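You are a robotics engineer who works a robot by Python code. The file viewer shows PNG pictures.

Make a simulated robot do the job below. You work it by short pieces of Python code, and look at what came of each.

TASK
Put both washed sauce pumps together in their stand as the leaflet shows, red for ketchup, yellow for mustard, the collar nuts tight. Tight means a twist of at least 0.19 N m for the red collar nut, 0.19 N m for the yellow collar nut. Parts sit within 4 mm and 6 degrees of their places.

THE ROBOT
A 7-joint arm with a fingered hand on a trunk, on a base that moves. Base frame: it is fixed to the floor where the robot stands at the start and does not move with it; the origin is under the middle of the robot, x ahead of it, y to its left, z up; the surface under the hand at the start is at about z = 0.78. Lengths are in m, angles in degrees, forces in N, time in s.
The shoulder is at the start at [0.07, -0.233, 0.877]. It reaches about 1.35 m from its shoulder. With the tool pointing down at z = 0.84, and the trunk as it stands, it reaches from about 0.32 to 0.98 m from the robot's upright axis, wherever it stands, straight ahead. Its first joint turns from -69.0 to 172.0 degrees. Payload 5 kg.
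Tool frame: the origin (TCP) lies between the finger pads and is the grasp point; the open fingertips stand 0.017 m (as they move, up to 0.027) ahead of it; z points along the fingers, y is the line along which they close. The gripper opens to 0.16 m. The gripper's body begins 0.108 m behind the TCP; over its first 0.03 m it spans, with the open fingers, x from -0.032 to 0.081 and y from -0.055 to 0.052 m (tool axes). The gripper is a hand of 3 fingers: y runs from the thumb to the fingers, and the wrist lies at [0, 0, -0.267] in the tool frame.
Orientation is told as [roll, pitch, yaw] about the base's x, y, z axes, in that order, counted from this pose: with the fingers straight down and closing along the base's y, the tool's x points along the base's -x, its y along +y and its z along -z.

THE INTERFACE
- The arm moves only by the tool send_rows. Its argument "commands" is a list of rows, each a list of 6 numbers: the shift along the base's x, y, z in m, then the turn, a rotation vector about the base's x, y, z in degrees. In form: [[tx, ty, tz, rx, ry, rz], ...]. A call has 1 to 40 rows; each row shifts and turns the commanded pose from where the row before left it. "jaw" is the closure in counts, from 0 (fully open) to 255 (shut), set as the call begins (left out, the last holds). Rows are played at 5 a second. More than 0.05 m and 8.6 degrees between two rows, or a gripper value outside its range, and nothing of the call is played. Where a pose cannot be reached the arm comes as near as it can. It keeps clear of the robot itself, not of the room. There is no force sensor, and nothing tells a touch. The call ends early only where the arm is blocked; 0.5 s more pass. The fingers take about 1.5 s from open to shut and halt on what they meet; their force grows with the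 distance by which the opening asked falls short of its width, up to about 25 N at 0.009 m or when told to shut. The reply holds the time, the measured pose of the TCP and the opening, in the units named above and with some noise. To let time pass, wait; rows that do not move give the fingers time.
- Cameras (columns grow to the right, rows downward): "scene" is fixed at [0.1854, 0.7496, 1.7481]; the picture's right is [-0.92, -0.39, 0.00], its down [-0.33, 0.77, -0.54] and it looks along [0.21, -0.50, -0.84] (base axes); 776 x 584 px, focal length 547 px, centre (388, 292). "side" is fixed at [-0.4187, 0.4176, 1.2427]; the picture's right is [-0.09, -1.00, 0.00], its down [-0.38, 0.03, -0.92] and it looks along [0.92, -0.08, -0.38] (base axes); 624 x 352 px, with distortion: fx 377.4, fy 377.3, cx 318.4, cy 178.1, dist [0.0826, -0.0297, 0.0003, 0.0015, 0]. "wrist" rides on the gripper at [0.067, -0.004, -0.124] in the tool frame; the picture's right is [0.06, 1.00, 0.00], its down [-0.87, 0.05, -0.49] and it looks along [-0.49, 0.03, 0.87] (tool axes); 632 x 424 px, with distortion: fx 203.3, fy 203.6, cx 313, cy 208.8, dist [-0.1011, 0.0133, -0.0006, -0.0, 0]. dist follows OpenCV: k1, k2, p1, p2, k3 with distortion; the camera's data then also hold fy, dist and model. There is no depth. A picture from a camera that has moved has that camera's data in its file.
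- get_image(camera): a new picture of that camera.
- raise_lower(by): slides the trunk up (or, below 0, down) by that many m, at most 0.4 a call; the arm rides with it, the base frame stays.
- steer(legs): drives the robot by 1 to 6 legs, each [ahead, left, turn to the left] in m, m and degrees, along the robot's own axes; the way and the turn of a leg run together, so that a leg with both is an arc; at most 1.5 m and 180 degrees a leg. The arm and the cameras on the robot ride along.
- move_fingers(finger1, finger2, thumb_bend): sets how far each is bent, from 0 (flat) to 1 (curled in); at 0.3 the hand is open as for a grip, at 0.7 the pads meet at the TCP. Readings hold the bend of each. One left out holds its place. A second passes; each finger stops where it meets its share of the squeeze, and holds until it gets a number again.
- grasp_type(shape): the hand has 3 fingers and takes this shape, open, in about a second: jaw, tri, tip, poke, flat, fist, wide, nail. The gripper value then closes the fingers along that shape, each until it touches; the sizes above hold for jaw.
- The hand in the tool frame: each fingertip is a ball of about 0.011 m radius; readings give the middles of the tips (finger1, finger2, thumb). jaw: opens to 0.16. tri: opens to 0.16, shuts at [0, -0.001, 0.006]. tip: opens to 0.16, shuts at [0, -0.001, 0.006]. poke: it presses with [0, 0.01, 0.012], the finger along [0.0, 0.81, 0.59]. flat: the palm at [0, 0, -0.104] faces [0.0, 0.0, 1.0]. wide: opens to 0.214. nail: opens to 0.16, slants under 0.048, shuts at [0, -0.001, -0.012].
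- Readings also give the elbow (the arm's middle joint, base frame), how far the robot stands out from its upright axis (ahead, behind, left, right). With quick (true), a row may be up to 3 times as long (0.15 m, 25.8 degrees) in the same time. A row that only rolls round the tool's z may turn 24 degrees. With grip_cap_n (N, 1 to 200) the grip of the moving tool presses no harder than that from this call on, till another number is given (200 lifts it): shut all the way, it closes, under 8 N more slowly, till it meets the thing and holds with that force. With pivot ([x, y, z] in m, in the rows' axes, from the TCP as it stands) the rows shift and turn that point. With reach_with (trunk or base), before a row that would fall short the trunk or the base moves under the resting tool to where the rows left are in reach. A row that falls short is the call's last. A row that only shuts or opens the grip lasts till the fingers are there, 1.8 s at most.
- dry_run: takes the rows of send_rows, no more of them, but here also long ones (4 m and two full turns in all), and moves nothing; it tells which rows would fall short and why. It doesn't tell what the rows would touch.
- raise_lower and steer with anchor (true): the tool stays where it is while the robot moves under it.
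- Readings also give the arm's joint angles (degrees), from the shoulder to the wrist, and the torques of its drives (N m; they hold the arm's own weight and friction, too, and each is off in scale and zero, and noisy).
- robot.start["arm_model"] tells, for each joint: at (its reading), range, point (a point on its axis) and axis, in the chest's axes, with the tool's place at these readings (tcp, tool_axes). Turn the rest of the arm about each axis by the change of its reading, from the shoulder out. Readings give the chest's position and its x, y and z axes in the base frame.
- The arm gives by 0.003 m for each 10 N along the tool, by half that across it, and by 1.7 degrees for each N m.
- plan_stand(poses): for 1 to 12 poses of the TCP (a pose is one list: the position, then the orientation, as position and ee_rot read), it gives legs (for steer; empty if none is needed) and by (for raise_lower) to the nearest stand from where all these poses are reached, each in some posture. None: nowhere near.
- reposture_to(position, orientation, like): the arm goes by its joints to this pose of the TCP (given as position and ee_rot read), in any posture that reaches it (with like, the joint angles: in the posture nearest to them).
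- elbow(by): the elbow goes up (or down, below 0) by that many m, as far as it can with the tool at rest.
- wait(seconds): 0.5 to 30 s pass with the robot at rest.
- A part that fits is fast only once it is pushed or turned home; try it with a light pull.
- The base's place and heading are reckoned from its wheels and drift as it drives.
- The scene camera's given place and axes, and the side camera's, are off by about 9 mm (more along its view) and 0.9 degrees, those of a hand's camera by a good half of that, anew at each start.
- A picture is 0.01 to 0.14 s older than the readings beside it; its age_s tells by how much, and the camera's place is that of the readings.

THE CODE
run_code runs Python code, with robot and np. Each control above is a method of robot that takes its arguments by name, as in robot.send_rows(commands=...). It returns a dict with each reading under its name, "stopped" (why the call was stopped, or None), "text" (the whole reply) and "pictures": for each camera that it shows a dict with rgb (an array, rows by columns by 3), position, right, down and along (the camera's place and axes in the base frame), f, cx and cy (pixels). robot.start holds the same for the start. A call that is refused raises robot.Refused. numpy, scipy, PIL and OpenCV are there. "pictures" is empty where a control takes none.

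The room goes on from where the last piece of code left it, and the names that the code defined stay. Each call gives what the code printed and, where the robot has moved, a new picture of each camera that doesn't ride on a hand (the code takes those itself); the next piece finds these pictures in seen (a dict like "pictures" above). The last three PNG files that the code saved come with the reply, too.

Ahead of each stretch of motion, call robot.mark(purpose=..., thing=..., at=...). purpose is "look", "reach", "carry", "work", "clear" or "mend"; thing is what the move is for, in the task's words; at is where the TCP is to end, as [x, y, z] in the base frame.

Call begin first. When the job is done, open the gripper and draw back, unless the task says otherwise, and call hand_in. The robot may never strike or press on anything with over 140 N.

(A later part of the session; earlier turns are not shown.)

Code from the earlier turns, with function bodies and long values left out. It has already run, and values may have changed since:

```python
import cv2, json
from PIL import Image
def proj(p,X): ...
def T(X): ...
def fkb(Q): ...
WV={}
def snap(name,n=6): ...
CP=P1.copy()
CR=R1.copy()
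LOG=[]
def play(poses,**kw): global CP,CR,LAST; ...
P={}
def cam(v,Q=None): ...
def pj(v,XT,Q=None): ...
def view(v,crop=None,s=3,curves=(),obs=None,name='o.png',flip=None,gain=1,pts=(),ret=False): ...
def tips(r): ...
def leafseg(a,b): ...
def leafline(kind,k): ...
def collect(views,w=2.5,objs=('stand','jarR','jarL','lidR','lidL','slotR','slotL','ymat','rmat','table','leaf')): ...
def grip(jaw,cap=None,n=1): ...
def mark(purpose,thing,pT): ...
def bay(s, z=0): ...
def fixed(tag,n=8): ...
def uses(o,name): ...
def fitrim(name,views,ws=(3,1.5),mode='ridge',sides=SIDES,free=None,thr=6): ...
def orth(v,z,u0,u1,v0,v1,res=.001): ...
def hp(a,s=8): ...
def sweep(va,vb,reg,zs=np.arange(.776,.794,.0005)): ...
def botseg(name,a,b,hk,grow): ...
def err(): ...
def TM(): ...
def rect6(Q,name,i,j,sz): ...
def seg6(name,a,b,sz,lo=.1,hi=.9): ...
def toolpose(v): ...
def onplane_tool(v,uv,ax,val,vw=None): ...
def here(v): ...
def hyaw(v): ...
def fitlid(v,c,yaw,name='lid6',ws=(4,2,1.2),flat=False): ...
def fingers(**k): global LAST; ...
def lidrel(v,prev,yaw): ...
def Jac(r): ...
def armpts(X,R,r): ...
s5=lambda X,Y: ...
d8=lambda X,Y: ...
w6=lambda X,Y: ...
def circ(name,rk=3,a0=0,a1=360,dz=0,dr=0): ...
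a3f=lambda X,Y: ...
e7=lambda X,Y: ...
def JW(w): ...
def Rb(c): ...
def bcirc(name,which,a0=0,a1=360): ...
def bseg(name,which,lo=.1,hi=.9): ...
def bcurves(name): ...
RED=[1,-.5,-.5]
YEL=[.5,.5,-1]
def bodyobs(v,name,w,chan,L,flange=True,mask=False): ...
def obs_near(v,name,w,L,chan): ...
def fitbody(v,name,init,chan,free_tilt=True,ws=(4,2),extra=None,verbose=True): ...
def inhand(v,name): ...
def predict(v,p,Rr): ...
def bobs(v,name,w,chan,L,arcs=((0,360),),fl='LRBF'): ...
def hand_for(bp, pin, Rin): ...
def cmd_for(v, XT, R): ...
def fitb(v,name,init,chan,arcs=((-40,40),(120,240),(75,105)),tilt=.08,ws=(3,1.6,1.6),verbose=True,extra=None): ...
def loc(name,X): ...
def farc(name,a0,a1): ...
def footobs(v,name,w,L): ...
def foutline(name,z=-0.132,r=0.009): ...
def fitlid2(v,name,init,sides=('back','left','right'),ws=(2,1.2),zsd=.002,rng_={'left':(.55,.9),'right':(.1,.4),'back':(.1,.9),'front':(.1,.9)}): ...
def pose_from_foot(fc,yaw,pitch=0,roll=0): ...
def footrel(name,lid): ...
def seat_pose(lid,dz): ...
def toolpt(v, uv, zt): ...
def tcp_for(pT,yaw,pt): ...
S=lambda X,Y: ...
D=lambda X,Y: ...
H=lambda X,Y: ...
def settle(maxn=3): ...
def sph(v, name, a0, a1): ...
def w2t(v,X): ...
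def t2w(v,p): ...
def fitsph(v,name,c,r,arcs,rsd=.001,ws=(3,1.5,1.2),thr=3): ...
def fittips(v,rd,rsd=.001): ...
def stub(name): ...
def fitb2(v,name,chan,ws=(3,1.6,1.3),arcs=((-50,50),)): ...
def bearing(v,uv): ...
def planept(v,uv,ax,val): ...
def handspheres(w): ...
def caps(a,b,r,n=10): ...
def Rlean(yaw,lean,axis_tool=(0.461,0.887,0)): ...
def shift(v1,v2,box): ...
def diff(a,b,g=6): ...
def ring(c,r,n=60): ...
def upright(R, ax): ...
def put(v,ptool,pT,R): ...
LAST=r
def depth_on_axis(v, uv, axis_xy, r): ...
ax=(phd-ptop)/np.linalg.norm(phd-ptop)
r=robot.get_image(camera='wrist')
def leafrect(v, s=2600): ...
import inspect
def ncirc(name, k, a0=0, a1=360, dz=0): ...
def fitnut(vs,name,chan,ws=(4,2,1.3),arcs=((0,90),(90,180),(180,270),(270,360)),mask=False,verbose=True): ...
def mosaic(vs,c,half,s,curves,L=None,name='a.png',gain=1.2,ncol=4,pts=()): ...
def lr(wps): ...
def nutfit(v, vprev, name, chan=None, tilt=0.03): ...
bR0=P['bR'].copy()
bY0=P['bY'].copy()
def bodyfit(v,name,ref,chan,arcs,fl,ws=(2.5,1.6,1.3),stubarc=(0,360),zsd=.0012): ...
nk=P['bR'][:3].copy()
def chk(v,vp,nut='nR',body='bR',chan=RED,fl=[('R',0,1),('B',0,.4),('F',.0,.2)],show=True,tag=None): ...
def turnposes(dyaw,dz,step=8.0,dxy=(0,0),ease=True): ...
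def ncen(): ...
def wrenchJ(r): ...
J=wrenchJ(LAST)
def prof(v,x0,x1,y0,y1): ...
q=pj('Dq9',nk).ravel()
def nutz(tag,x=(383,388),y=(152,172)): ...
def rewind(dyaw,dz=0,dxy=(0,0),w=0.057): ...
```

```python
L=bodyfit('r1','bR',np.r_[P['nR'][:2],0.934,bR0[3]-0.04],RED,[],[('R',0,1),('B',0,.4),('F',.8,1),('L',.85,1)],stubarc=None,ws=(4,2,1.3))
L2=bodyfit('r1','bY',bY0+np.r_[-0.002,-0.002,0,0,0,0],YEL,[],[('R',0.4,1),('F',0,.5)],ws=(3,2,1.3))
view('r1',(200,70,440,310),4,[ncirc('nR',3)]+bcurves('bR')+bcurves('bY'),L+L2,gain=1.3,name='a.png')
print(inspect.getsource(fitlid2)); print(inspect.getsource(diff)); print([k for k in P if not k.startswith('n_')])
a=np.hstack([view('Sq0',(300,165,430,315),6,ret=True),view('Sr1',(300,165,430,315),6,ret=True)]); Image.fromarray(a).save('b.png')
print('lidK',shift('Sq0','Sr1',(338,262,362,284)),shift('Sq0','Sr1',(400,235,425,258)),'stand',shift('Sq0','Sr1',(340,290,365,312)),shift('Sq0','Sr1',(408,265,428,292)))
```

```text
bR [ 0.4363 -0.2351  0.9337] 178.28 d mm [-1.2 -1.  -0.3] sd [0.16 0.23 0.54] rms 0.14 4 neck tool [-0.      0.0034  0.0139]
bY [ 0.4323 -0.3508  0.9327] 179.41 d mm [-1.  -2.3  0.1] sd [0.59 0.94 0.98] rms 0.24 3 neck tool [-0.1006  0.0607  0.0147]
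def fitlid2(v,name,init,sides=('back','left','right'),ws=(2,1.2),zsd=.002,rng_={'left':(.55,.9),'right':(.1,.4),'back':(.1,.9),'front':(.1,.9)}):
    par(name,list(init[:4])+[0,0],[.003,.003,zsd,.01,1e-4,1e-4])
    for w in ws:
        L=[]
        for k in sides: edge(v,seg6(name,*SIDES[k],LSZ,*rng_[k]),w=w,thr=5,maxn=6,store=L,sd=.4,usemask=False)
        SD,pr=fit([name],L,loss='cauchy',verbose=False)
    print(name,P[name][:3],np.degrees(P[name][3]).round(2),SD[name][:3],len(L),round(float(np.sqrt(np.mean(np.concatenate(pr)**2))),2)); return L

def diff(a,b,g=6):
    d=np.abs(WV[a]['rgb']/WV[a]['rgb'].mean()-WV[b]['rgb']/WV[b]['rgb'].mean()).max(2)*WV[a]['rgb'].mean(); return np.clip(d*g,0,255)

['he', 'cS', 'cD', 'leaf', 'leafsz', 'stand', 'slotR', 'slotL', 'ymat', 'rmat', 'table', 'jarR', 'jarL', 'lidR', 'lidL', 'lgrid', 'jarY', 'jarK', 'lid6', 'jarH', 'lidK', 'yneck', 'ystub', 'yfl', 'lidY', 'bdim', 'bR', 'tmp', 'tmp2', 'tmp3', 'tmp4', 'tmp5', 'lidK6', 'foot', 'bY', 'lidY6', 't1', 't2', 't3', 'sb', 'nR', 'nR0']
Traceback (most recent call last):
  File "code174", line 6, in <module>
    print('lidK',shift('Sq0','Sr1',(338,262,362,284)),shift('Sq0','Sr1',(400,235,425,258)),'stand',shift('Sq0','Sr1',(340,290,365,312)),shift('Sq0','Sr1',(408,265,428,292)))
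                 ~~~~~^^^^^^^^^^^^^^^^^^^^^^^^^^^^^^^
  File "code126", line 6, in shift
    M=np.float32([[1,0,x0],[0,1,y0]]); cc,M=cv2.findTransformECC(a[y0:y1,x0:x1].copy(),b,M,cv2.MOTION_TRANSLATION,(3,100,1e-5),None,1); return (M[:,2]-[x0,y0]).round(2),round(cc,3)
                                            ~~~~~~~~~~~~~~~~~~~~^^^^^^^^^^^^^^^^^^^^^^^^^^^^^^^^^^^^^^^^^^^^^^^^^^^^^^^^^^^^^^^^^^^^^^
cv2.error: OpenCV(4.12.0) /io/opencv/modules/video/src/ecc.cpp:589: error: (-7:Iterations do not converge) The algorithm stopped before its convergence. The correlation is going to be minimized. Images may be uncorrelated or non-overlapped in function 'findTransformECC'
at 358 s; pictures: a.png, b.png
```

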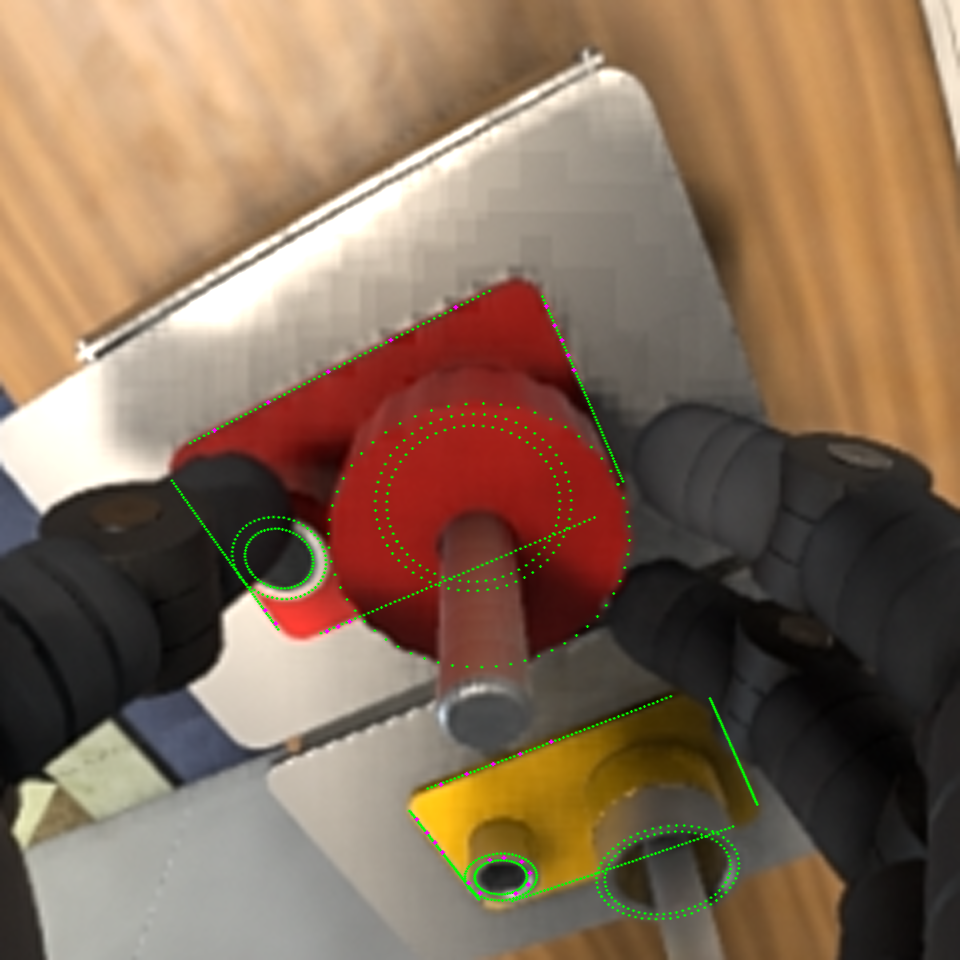

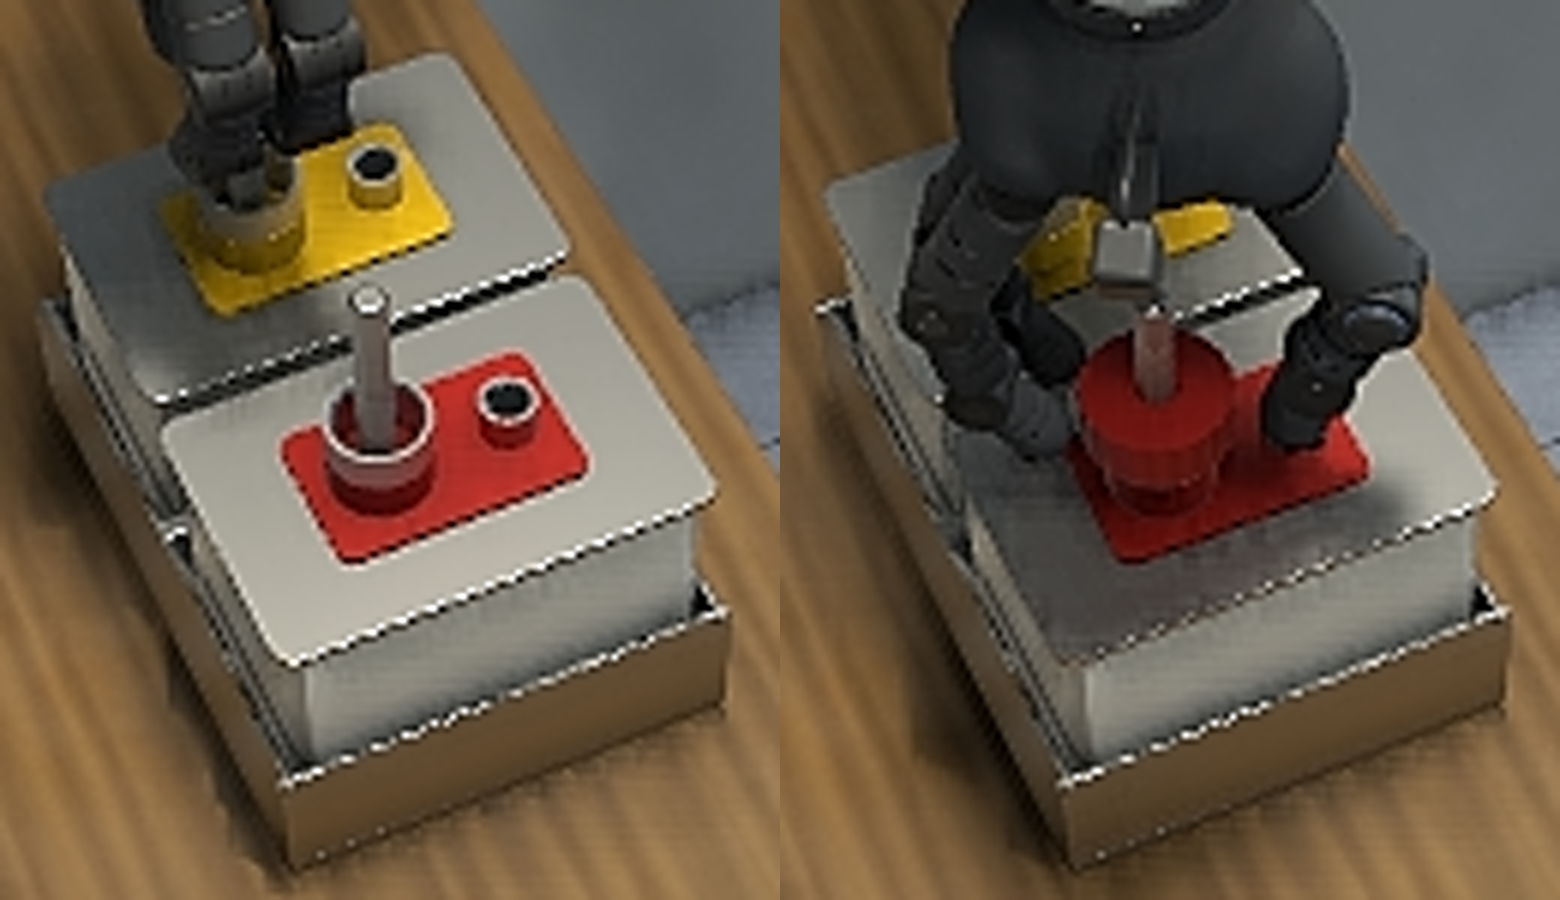

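```python
PITCH=0.0038
def tq7(): return LAST['joint torques'][6]
def stroke(total,n,cap,step=14,lim=0.36,dxy=(0,0)):
    for i in range(n):
        play(turnposes(-total/n,-PITCH*total/n/360,step=step,dxy=np.array(dxy)/n),grip_cap_n=cap)
        if tq7()>lim: print('torque up',tq7(),'after',total/n*(i+1)); return total/n*(i+1)
    return total
grip(255,8); settle(); snap('r2')
a=stroke(320,2,6.5,dxy=(0,0))
snap('r3'); fixed('r3'); nutfit('r3','r2','nR'); print(here('r3'),T(CP),hyaw('r3')); nutz('r3')
a=np.hstack([view(v,(260,140,380,260),7,gain=1.5,ret=True) for v in ('r2','r3')]); Image.fromarray(a).save('a.png')
mosaic(['Sr3','Dr3'],nk,32,10,[],name='b.png',ncol=2)
```

```text
t 359.2 T [ 0.436  -0.2326  0.948 ] err mm [ 1.6 -0.3  1.4] rot err [ 0.2  0.1 -0.3] w 0.0428 bend [0.59, 0.6, 0.6] stop None
   q [118.4, 37.8, -121.4, 134.4, -65.5, 6.7, -156.9] tq [28.37, -8.59, 21.32, -1.96, 0.27, 0.46, 0.21]
   tips [[0.0147, 0.0333, 0.0064], [-0.0146, 0.0319, 0.0059], [0.0003, -0.0324, 0.0031]]
   settle 0.0428 [[0.0147, 0.0333, 0.0064], [-0.0146, 0.0319, 0.0059], [0.0003, -0.0324, 0.0031]] [ 1.6 -0.3  1.5]
t 362.8 T [ 0.4412 -0.2327  0.9473] err mm [1.5 1.3 2.4] rot err [ 0.1 -0.  -0.1] w 0.0414 bend [0.59, 0.6, 0.6] stop None
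   q [115.5, 38.8, -117.6, 133.5, -68.9, 6.8, 2.1] tq [27.46, -7.88, 21.13, -1.96, 0.18, 0.67, 0.22]
t 365.8 T [ 0.4351 -0.2344  0.9451] err mm [ 0.9 -0.2  1.8] rot err [ 0.2  0.2 -0.3] w 0.0414 bend [0.59, 0.6, 0.6] stop None
   q [111.9, 40.7, -113.1, 134.0, -72.5, 5.9, 162.1] tq [28.76, -7.72, 23.54, -3.17, 0.06, 0.31, 0.15]
nR [ 0.4381 -0.2337  0.9488  0.0249  0.0069 -0.0058 -0.0039] sd [ 0.11  0.33  0.65  0.05  0.07 13.87 15.65] rms 0.2 5 tool [ 0.0021  0.0027 -0.003 ]
[ 0.4358 -0.2362  0.9458] [ 0.4342 -0.2342  0.9433] -82.05179753546757
r3 [35. 31. 23. 23. 23. 22. 23. 24. 32. 44. 50. 25. 11. 12. 14. 13. 20. 25. 23. 20.]
at 366 s; pictures: scene, side, a.png, b.png
```

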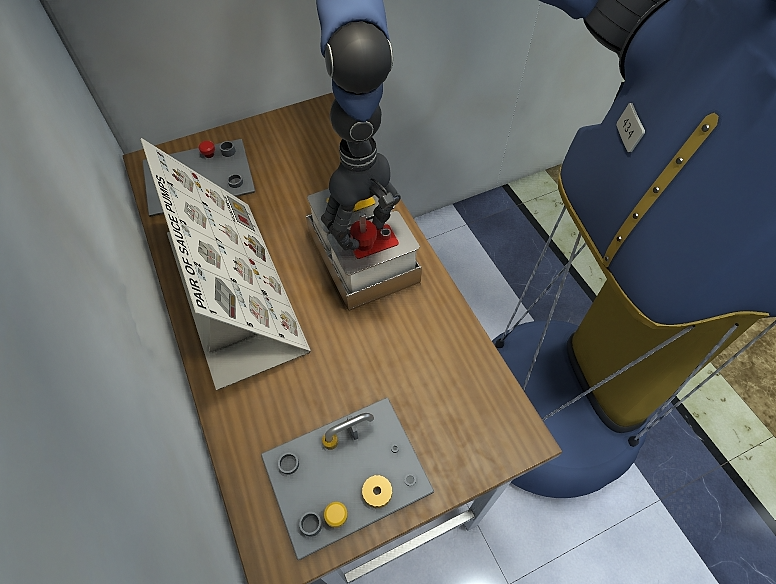

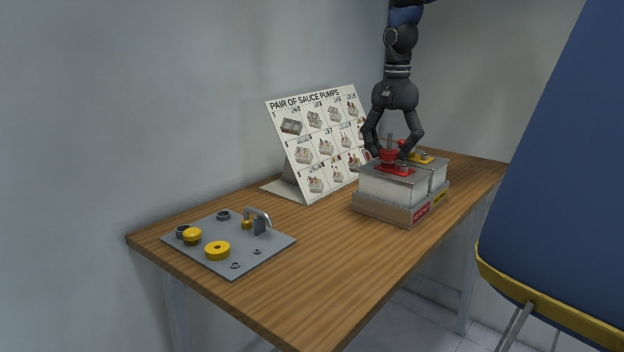

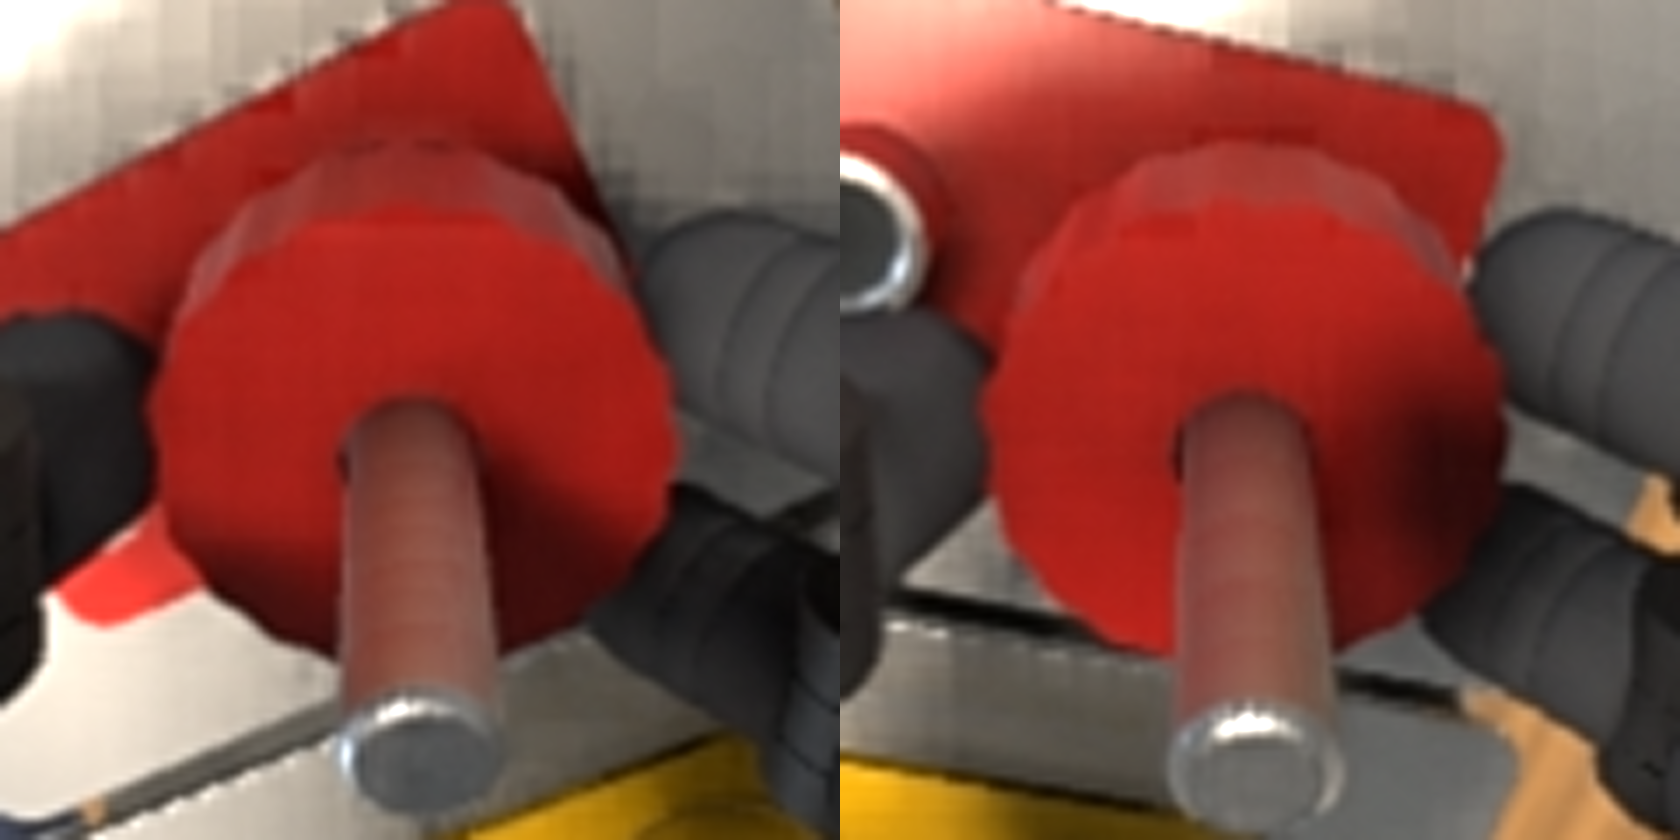

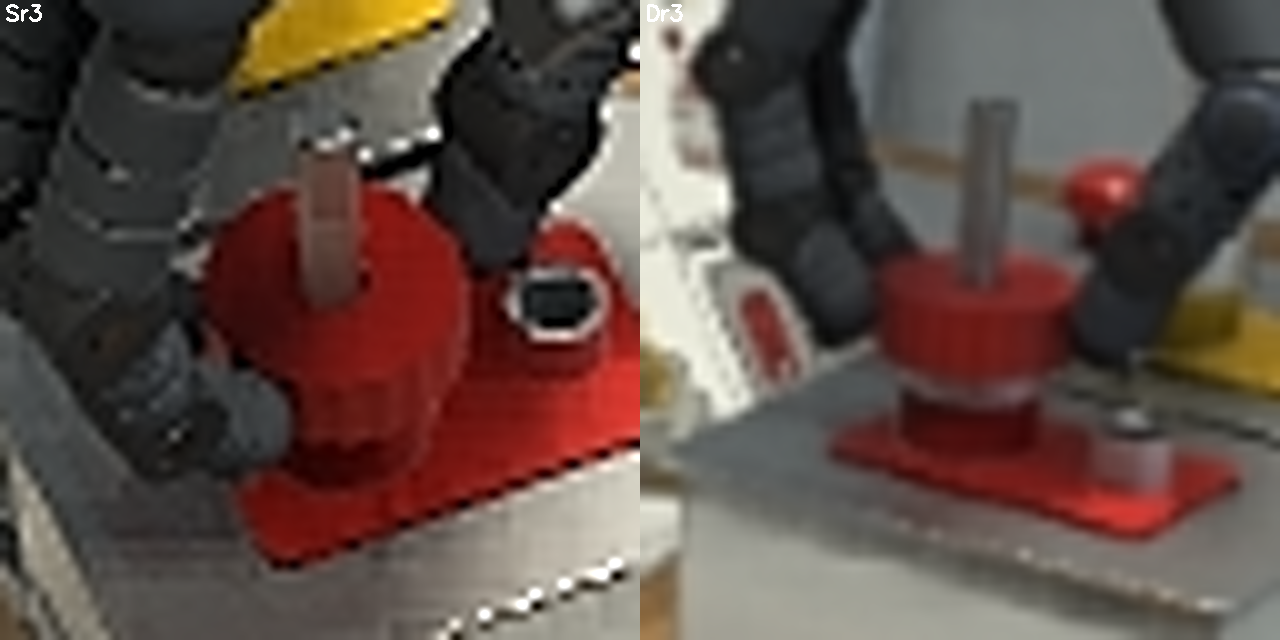

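```python
rewind(320,0.0008,dxy=(0.0005,0))
grip(255,8); snap('r4'); nutfit('r4','r3','nR')
a=stroke(320,3,6.5,lim=0.31); print(a)
snap('r5'); fixed('r5'); nutfit('r5','r4','nR'); print(here('r5'),T(CP),hyaw('r5')); nutz('r5')
a=np.hstack([view(v,(260,140,380,260),7,gain=1.5,ret=True) for v in ('r4','r5')]); Image.fromarray(a).save('a.png')
mosaic(['Sr5','Dr5'],nk,32,10,[],name='b.png',ncol=2)
```

```text
t 370.6 T [ 0.4355 -0.2327  0.9459] err mm [ 0.6 -0.4  1.8] rot err [-0.   0.1  0.3] w 0.0556 bend [0.56, 0.56, 0.56] stop None
   q [118.2, 37.7, -121.1, 134.4, -65.8, 6.6, -157.4] tq [27.95, -9.69, 20.82, -3.68, -0.06, 0.34, 0.25]
t 371.7 T [ 0.4356 -0.2326  0.9457] err mm [ 0.7 -0.3  1.6] rot err [0.1 0.1 0. ] w 0.0406 bend [0.6, 0.59, 0.6] stop None
   q [118.2, 37.7, -121.1, 134.4, -65.8, 6.6, -157.1] tq [28.02, -9.54, 20.89, -2.83, 0.03, 0.25, 0.23]
   tips [[0.0152, 0.031, 0.0069], [-0.0152, 0.0314, 0.0058], [0.0007, -0.0318, 0.0049]]
nR [ 0.4377 -0.2337  0.949   0.0249  0.0069  0.0089 -0.0002] sd [ 0.16  0.32  0.64  0.05  0.07 13.74 15.82] rms 0.23 5 tool [ 0.0004  0.0029 -0.0032]
t 373.9 T [ 0.4395 -0.2331  0.9441] err mm [ 0.2 -1.5  1.2] rot err [ 0.4  0.2 -0. ] w 0.0404 bend [0.6, 0.59, 0.6] stop None
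   q [115.7, 38.5, -118.3, 133.6, -68.2, 6.6, -51.1] tq [27.96, -9.32, 22.12, -3.24, 0.26, 0.34, 0.22]
t 376.5 T [ 0.4403 -0.2364  0.9434] err mm [ 1.5 -0.3  1.6] rot err [ 0.2  0.  -0.1] w 0.0406 bend [0.6, 0.6, 0.6] stop None
   q [114.1, 39.8, -116.1, 133.5, -70.1, 6.6, 54.8] tq [28.65, -9.39, 23.52, -1.67, 0.44, 0.56, 0.3]
t 378.7 T [ 0.4342 -0.2345  0.9447] err mm [-0.5 -0.3  4. ] rot err [ 0.3  0.  -0.2] w 0.0406 bend [0.6, 0.6, 0.6] stop None
   q [111.7, 40.7, -113.2, 134.4, -72.2, 5.3, 162.3] tq [28.32, -8.47, 23.53, -1.35, 0.35, 0.59, 0.11]
320
nR [ 0.4345 -0.2347  0.9459  0.0249  0.0069  0.0029 -0.0036] sd [ 0.12  0.34  0.65  0.05  0.07 14.15 15.59] rms 0.19 5 tool [ 0.0001  0.0028 -0.0022]
[ 0.4317 -0.2352  0.9437] [ 0.4347 -0.2342  0.9407] -82.07851644191722
r5 [32. 32. 29. 22. 21. 22. 22. 22. 26. 33. 34. 14. 10.  8. 12. 12. 18. 25. 21. 23.]
at 379 s; pictures: scene, side, a.png, b.png
```

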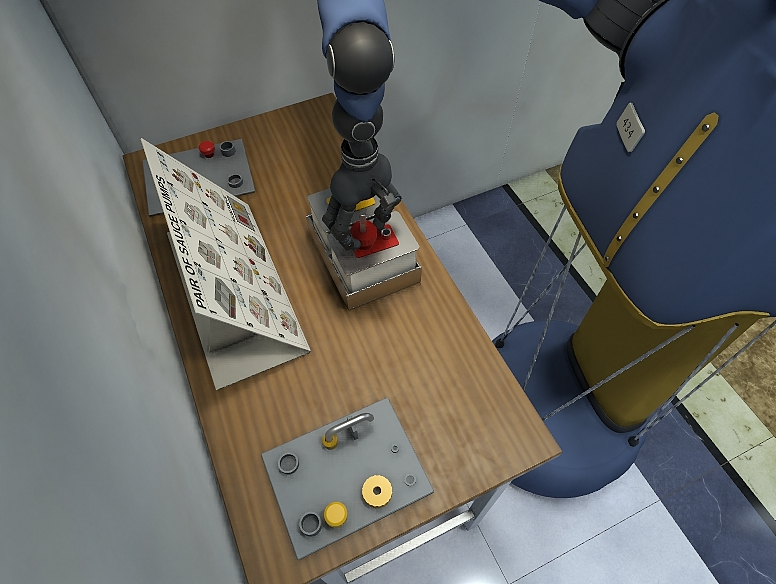

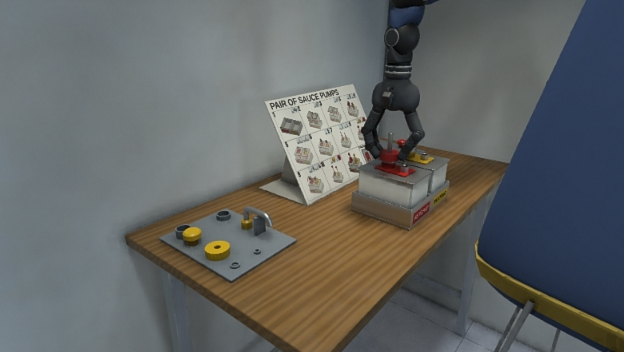

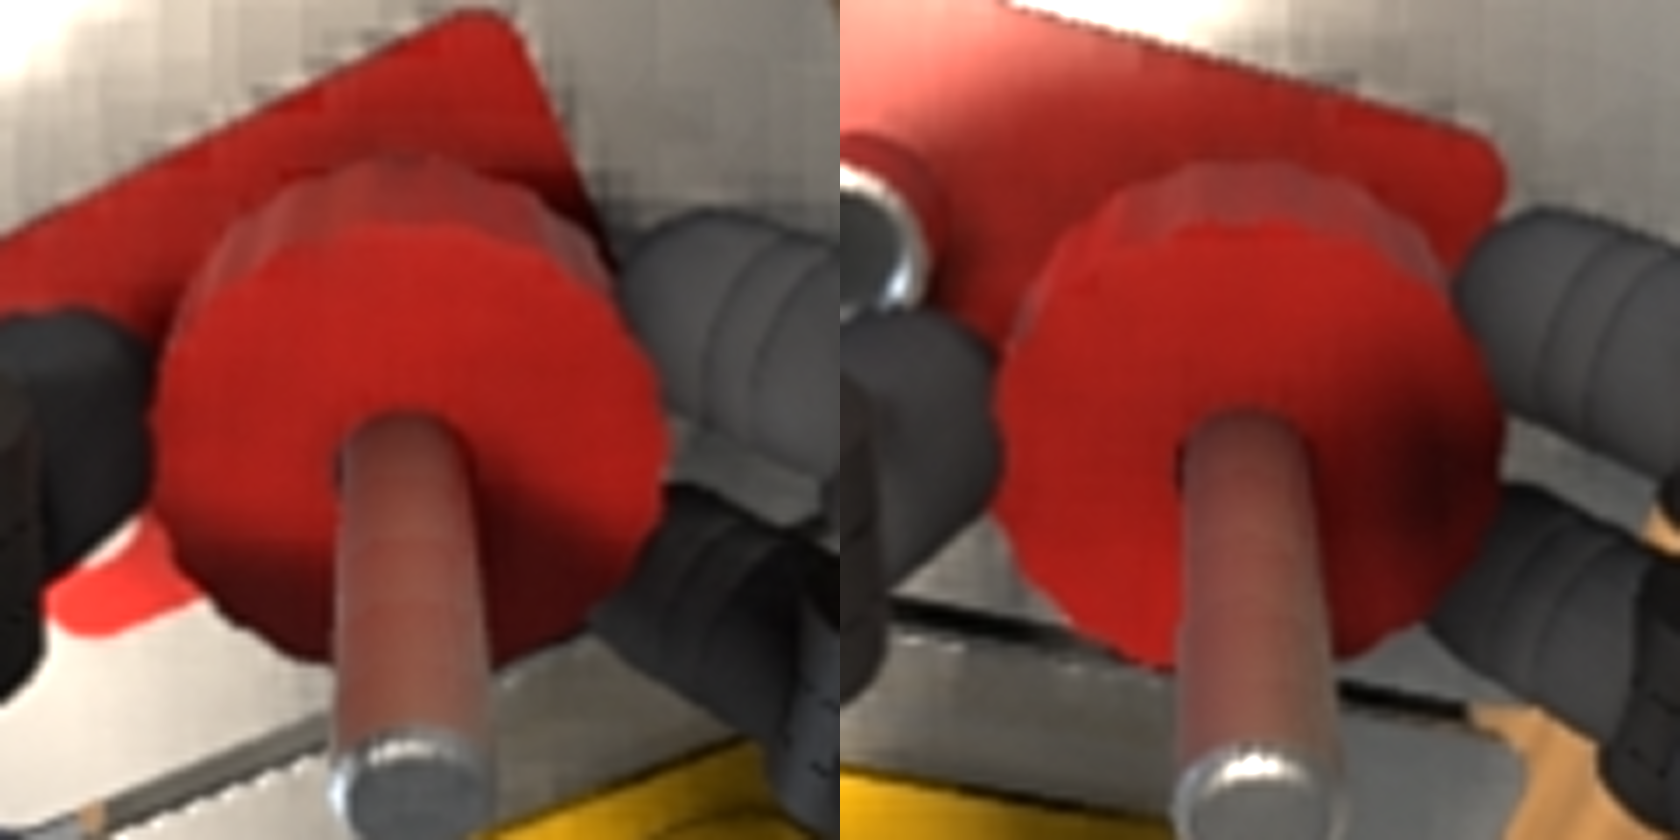

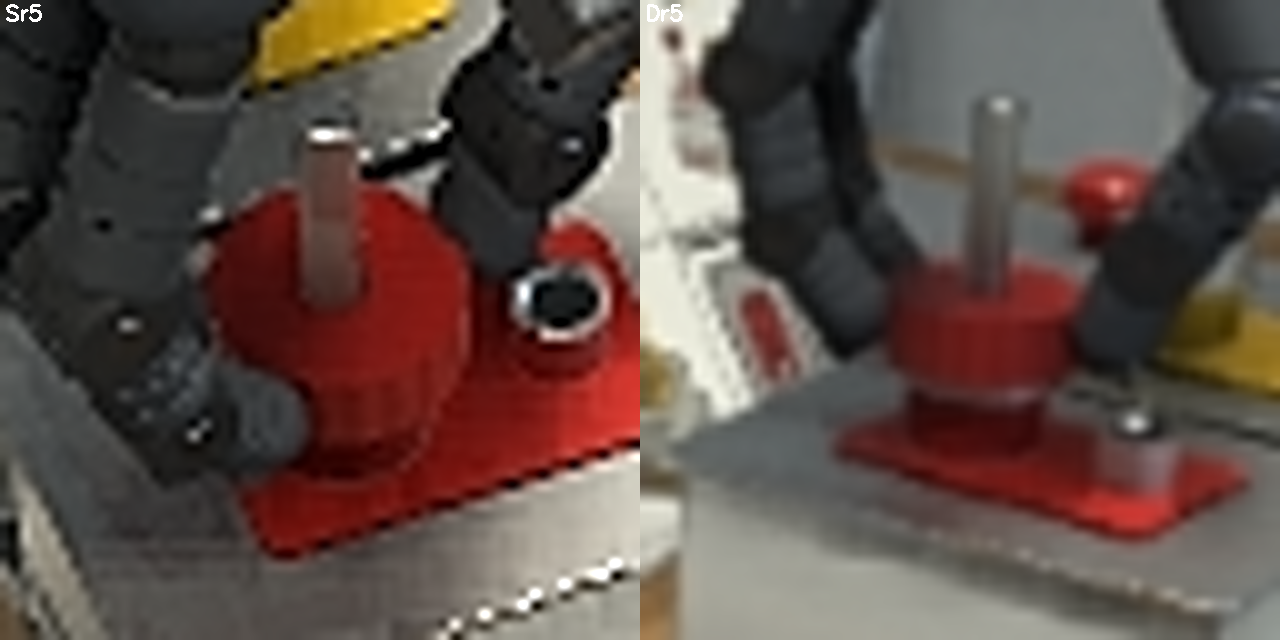

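```python
def unwrap(v,ptool,r0=.019,r1=.030,dz=0):
    a=np.radians(np.arange(0,360,.25)); r=np.linspace(r0,r1,90)
    X,R=toolpose(v); pts=np.array(ptool)+np.stack([r[:,None]*np.cos(a),r[:,None]*np.sin(a),np.full((len(r),len(a)),dz)],2)
    uv=proj(cam(v),(X+pts.reshape(-1,3)@R.T)).reshape(len(r),len(a),2).astype(np.float32)
    return cv2.remap(np.float32(WV[v]['rgb']),uv[...,0],uv[...,1],cv2.INTER_CUBIC)
pt={'r2':[0.0015,0.0033,-0.0035],'r3':[0.0021,0.0027,-0.003],'r4':[0.0004,0.0029,-0.0032],'r5':[0.0001,0.0028,-0.0022]}
rows=[]
for v in pt:
    im=np.roll(unwrap(v,pt[v]),360,1); rows.append(np.clip(im*1.7,0,255)); rows.append(np.zeros((4,1440,3)))
for v in pt:
    im=np.roll(unwrap(v,pt[v],dz=.0185),360,1); rows.append(np.clip(im*1.7,0,255)); rows.append(np.zeros((4,1440,3)))
Image.fromarray(np.vstack(rows).astype(np.uint8)).save('a.png')
a=np.hstack([view('Sq0',(300,165,430,315),6,ret=True),view('Sr5',(300,165,430,315),6,ret=True)]); Image.fromarray(a).save('b.png')
L=bodyfit('r5','bR',np.r_[P['nR'][:2],0.934,bR0[3]-0.03],RED,[],[('R',0,1),('B',0,.2),('F',.0,.6)],ws=(4,2,1.3))
L2=bodyfit('r5','bY',bY0+np.r_[-0.002,-0.002,0,0,0,0],YEL,[],[('R',0.6,1),('F',0,1),('B',0,1)],ws=(4,2,1.3))
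view('r5',(190,70,440,320),4,[ncirc('nR',3)]+bcurves('bR')+bcurves('bY'),L+L2,gain=1.1,name='c.png')
```

```text
bR [ 0.4347 -0.2347  0.9336] 177.01 d mm [ 0.2 -0.  -0.4] sd [0.18 0.41 0.48] rms 0.67 4 neck tool [-0.      0.0029  0.0101]
bY [ 0.4325 -0.3496  0.9332] 179.34 d mm [-0.8 -1.1  0.6] sd [0.15 0.6  0.48] rms 0.27 4 neck tool [-0.1135 -0.0151  0.0099]
at 379 s; pictures: a.png, b.png, c.png
```

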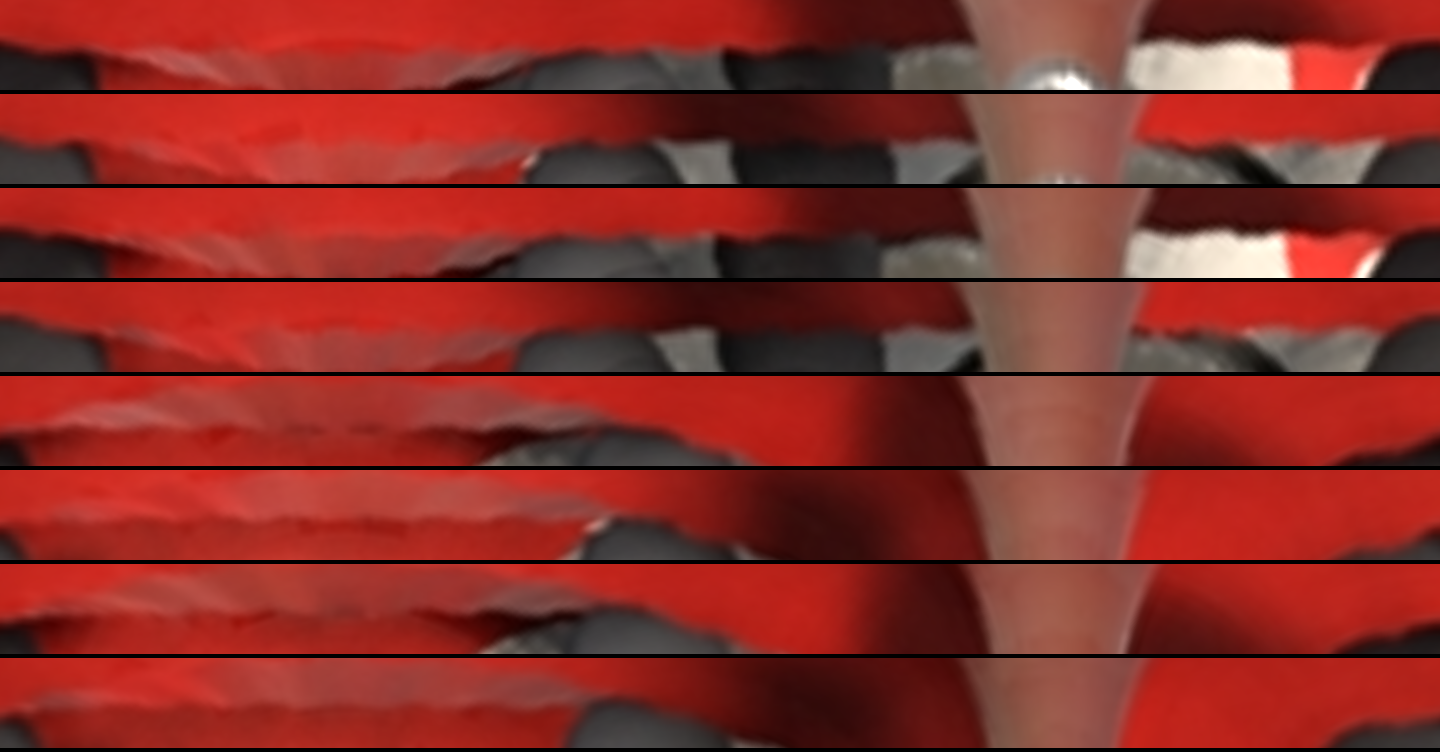

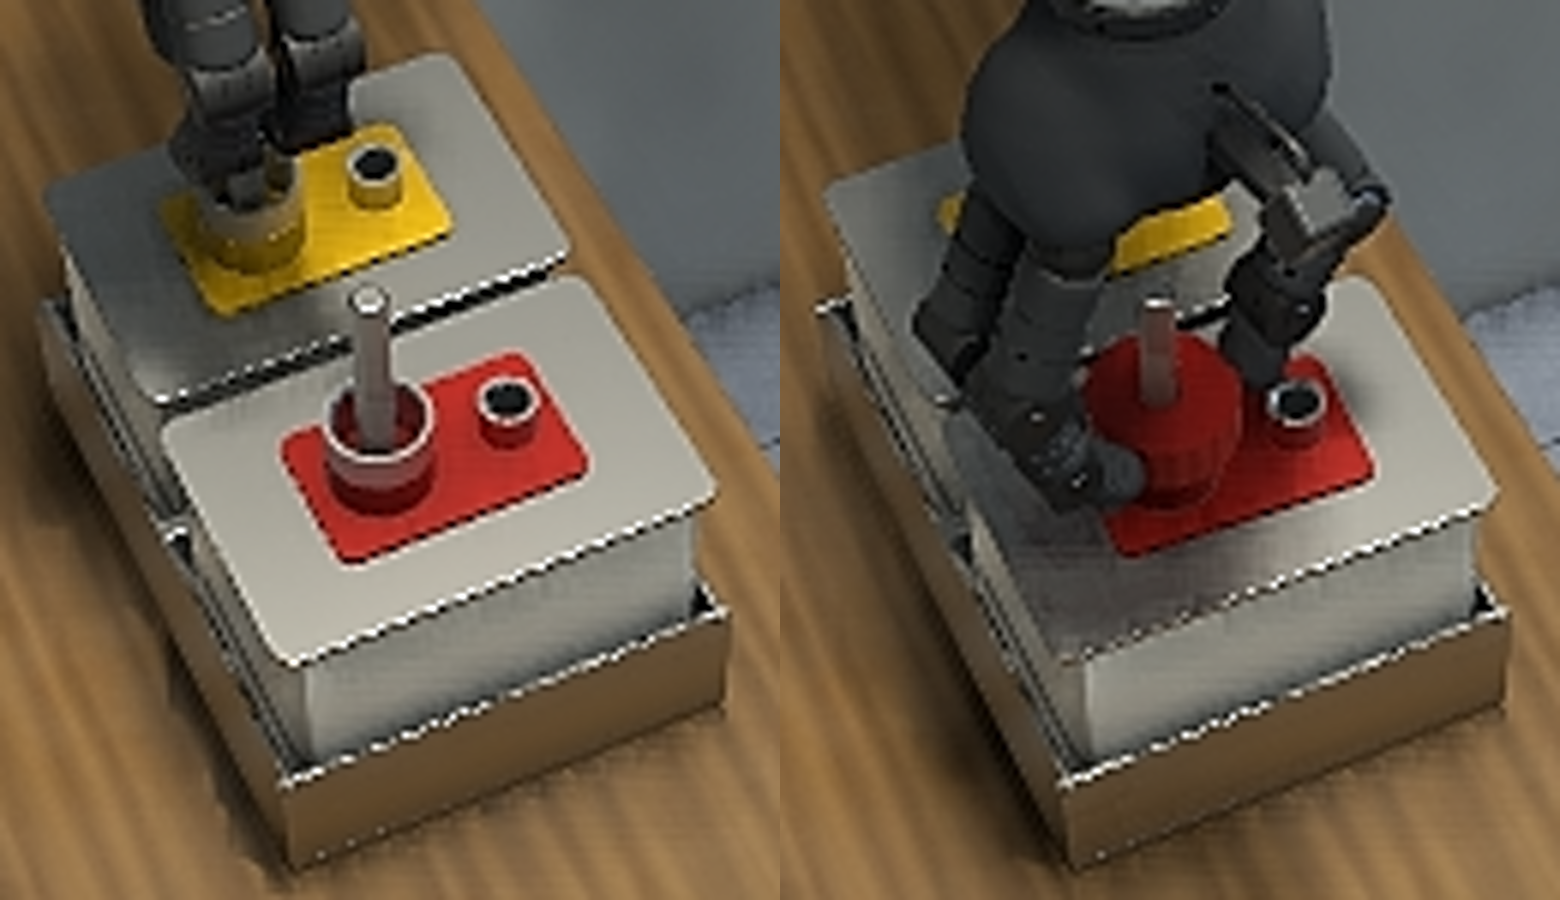

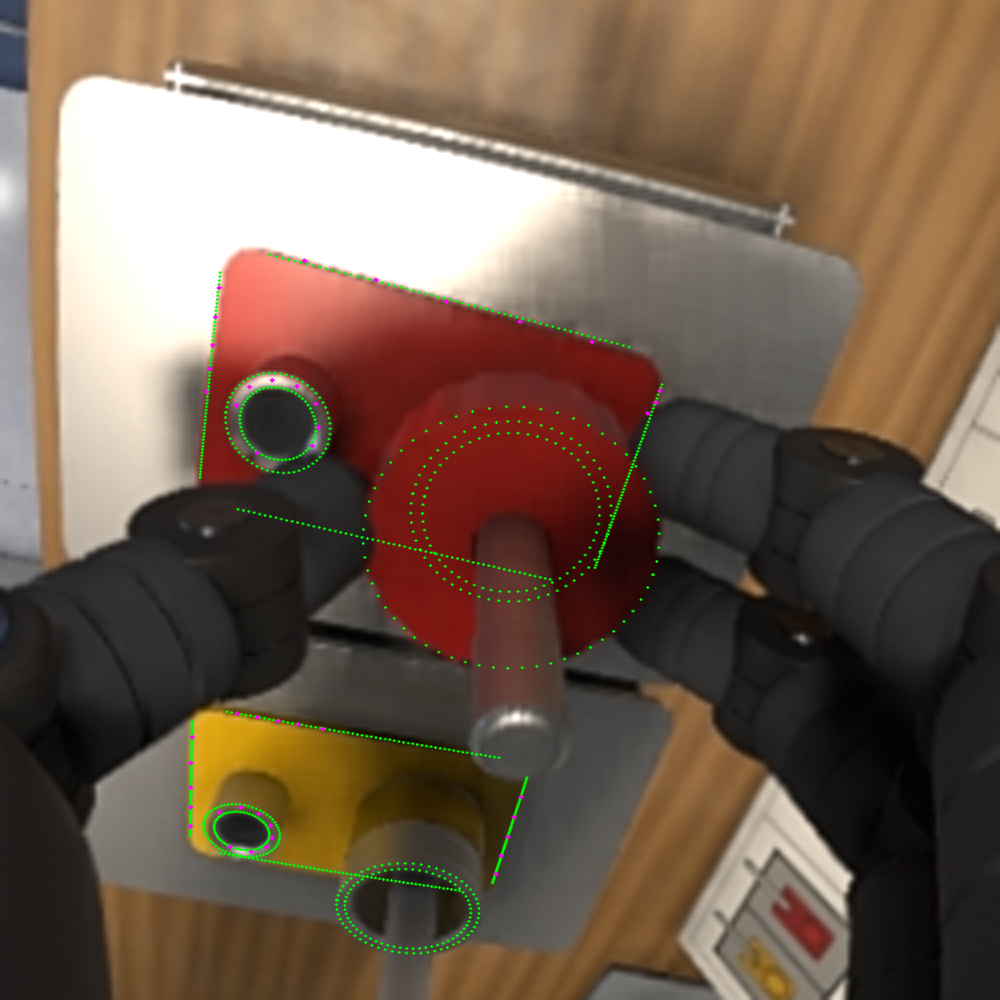

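```python
D_=np.array([[l[2]['t'],l[2]['joint angles'][6],l[2]['joint torques'][6],np.degrees(np.arccos(-l[1][2,2]))] for l in LOG if 'joint torques' in l[2]])
dq=np.r_[0,np.diff(D_[:,1])]
m=D_[:,3]<3
import matplotlib; matplotlib.use('Agg'); import matplotlib.pyplot as plt
fig,ax=plt.subplots(2,1,figsize=(12,9))
ax[0].scatter(D_[m,1],D_[m,2],c=np.clip(dq[m],-20,20),cmap='coolwarm'); ax[0].grid(); ax[1].plot(D_[m,0],D_[m,2],'.-'); ax[1].grid(); fig.savefig('a.png')
print(D_[m,2].mean(),D_[m,2].std())
r=robot.dry_run(commands=[[0,0,0,0,0,0]]); print(r.keys())
r=robot.get_image(camera='side'); print(r.keys())
```

```text
code178:1: RuntimeWarning: invalid value encountered in arccos
  D_=np.array([[l[2]['t'],l[2]['joint angles'][6],l[2]['joint torques'][6],np.degrees(np.arccos(-l[1][2,2]))] for l in LOG if 'joint torques' in l[2]])
Traceback (most recent call last):
  File "code178", line 4, in <module>
    import matplotlib; matplotlib.use('Agg'); import matplotlib.pyplot as plt
    ^^^^^^^^^^^^^^^^^
ModuleNotFoundError: No module named 'matplotlib'
at 379 s; pictures: none, as the robot has not moved
```

```python
D_[:,3]=np.nan_to_num(D_[:,3]); m=D_[:,3]<3
print(m.sum(),D_[m,2].mean(),D_[m,2].std())
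for a,b in zip(range(-180,180,40),range(-140,220,40)):
    k=m&(D_[:,1]>=a)&(D_[:,1]<b)
    if k.any(): print(a,b,k.sum(),D_[k,2].mean().round(3),D_[k,2].std().round(3))
for nm,k in (('pos',m&(dq>10)),('neg',m&(dq<-10)),('still',m&(abs(dq)<1))): print(nm,k.sum(),D_[k,2].mean().round(3),D_[k,2].std().round(3))
print(D_[m&(dq>10)][:,:3].round(2).tolist())
print(D_[m&(dq<-10)][:,:3].round(2).tolist())
r=robot.dry_run(commands=[[0,0,0,0,0,0]]); print(r.keys())
r=robot.get_image(camera='side'); print(r.keys())
```

```text
129 0.23217054263565892 0.04412739205032302
-180 -140 13 0.23 0.054
-140 -100 4 0.215 0.032
-100 -60 8 0.261 0.048
-60 -20 5 0.21 0.036
-20 20 38 0.237 0.04
20 60 23 0.238 0.026
60 100 26 0.235 0.041
100 140 9 0.222 0.042
140 180 3 0.123 0.019
pos 18 0.215 0.054
neg 16 0.259 0.046
still 79 0.23 0.039
[[34.8, 10.8, 0.21], [46.9, 113.2, 0.18], [71.4, -10.3, 0.28], [118.2, 7.8, 0.2], [143.3, 26.1, 0.23], [191.1, 2.5, 0.27], [201.2, 80.3, 0.23], [220.1, 65.4, 0.27], [225.2, 111.5, 0.28], [253.1, 62.4, 0.2], [269.0, 80.5, 0.23], [349.1, -67.1, 0.18], [353.1, 162.5, 0.11], [362.8, 2.1, 0.22], [365.8, 162.1, 0.15], [373.9, -51.1, 0.22], [376.5, 54.8, 0.3], [378.7, 162.3, 0.11]]
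[[18.8, 41.5, 0.26], [28.1, -22.3, 0.22], [40.1, -6.9, 0.29], [56.0, 28.2, 0.23], [64.1, -64.3, 0.34], [123.9, -43.5, 0.26], [159.7, -97.7, 0.3], [205.9, 16.1, 0.25], [235.1, 46.4, 0.25], [259.7, 16.9, 0.13], [287.0, 63.6, 0.27], [293.6, 29.3, 0.26], [331.8, -143.4, 0.23], [342.1, -156.6, 0.32], [357.8, -157.2, 0.29], [370.6, -157.4, 0.25]]
dict_keys(['stopped', 'text', 'every row is in reach', 'fingertips at the last pose, as now bent (base frame)', 'pictures'])
dict_keys(['stopped', 'text', 'taken', 'pictures'])
at 379 s; pictures: scene, side
```

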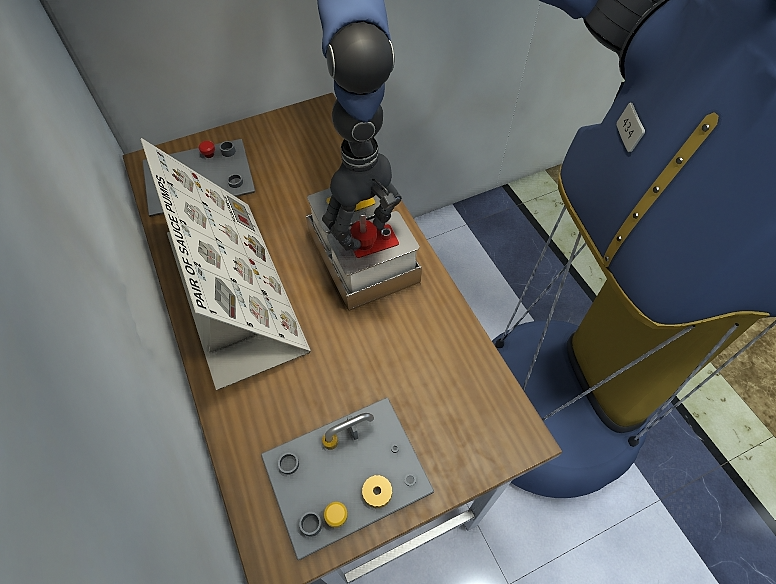

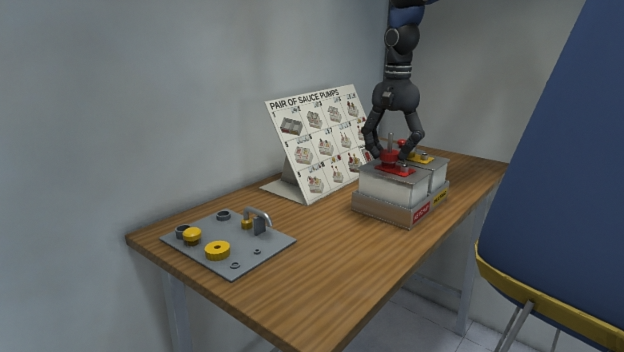

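```python
rewind(320,0.001,dxy=(0.0008,0.0004))
grip(255,8); snap('r6'); nutfit('r6','r5','nR')
PITCH=0.0032
a=stroke(320,4,6.5,lim=0.32); print(a)
snap('r7'); fixed('r7'); nutfit('r7','r6','nR'); print(here('r7'),T(CP),hyaw('r7')); nutz('r7')
def flutes(vs,name='nR',out='a.png'):
    rows=[]
    for v in vs:
        rows.append(np.clip(np.roll(unwrap(v,NP[v]),360,1)*1.7,0,255)); rows.append(np.zeros((4,1440,3)))
    Image.fromarray(np.vstack(rows).astype(np.uint8)).save(out)
a=np.hstack([view(v,(260,140,380,260),7,gain=1.5,ret=True) for v in ('r6','r7')]); Image.fromarray(a).save('a.png')
mosaic(['Sr7','Dr7'],nk,32,10,[],name='b.png',ncol=2)
```

```text
t 384.1 T [ 0.4349 -0.2338  0.9446] err mm [-0.8 -1.9  2.9] rot err [0.2 0.1 0.1] w 0.0558 bend [0.56, 0.56, 0.56] stop None
   q [118.3, 37.7, -121.6, 134.4, -65.3, 6.5, -157.4] tq [27.71, -9.63, 20.62, -3.59, 0.09, 0.32, 0.21]
t 385.4 T [ 0.4351 -0.2339  0.9443] err mm [-0.6 -2.   2.6] rot err [ 0.2 -0.   0.2] w 0.0403 bend [0.6, 0.6, 0.6] stop None
   q [118.3, 37.7, -121.6, 134.4, -65.3, 6.5, -157.4] tq [27.8, -9.12, 21.16, -2.65, 0.29, 0.46, 0.19]
   tips [[0.0155, 0.0299, 0.0052], [-0.0151, 0.0311, 0.0073], [-0.0005, -0.033, 0.005]]
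nR [ 0.4363 -0.235   0.9474  0.0249  0.0069  0.0073  0.0089] sd [ 0.18  0.33  0.68  0.05  0.06 13.75 17.46] rms 0.27 5 tool [-0.0007  0.0025 -0.0018]
t 387.2 T [ 0.4381 -0.2295  0.9437] err mm [-0.9  1.1  2.7] rot err [ 0.3  0.3 -0.2] w 0.0402 bend [0.6, 0.59, 0.6] stop None
   q [116.7, 37.7, -119.5, 133.7, -67.2, 6.7, -77.1] tq [29.26, -8.62, 23.22, -4.07, 0.73, 0.24, 0.25]
t 389.0 T [ 0.4399 -0.2349  0.9426] err mm [-1.1 -1.3  2.3] rot err [-0.   0.1 -0.1] w 0.0397 bend [0.61, 0.59, 0.6] stop None
   q [114.9, 38.9, -117.2, 133.4, -69.4, 6.7, 2.0] tq [28.53, -9.62, 24.38, -4.03, 1.56, -0.14, 0.15]
t 390.7 T [ 0.4378 -0.2371  0.9446] err mm [-0.5 -1.1  5.1] rot err [ 0.1 -0.1  0.5] w 0.0392 bend [0.61, 0.59, 0.6] stop None
   q [113.4, 40.2, -115.2, 133.7, -70.8, 6.3, 81.1] tq [28.83, -7.73, 22.09, -4.26, -0.18, -0.02, 0.37]
torque up 0.37 after 240.0
240.0
nR [ 0.4401 -0.2342  0.9459  0.0249  0.007  -0.0006 -0.0001] sd [ 0.39  0.11  0.7   0.05  0.07 16.01 14.65] rms 0.19 5 tool [-0.0031  0.0027 -0.0008]
[ 0.437  -0.2368  0.945 ] [ 0.4383 -0.236   0.9395] -1.5267390680514765
r7 [28. 27. 24. 21. 21. 20. 18. 13. 13. 21. 26.  9.  8.  7.  7.  8. 18. 12. 10. 16.]
at 391 s; pictures: scene, side, a.png, b.png
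```

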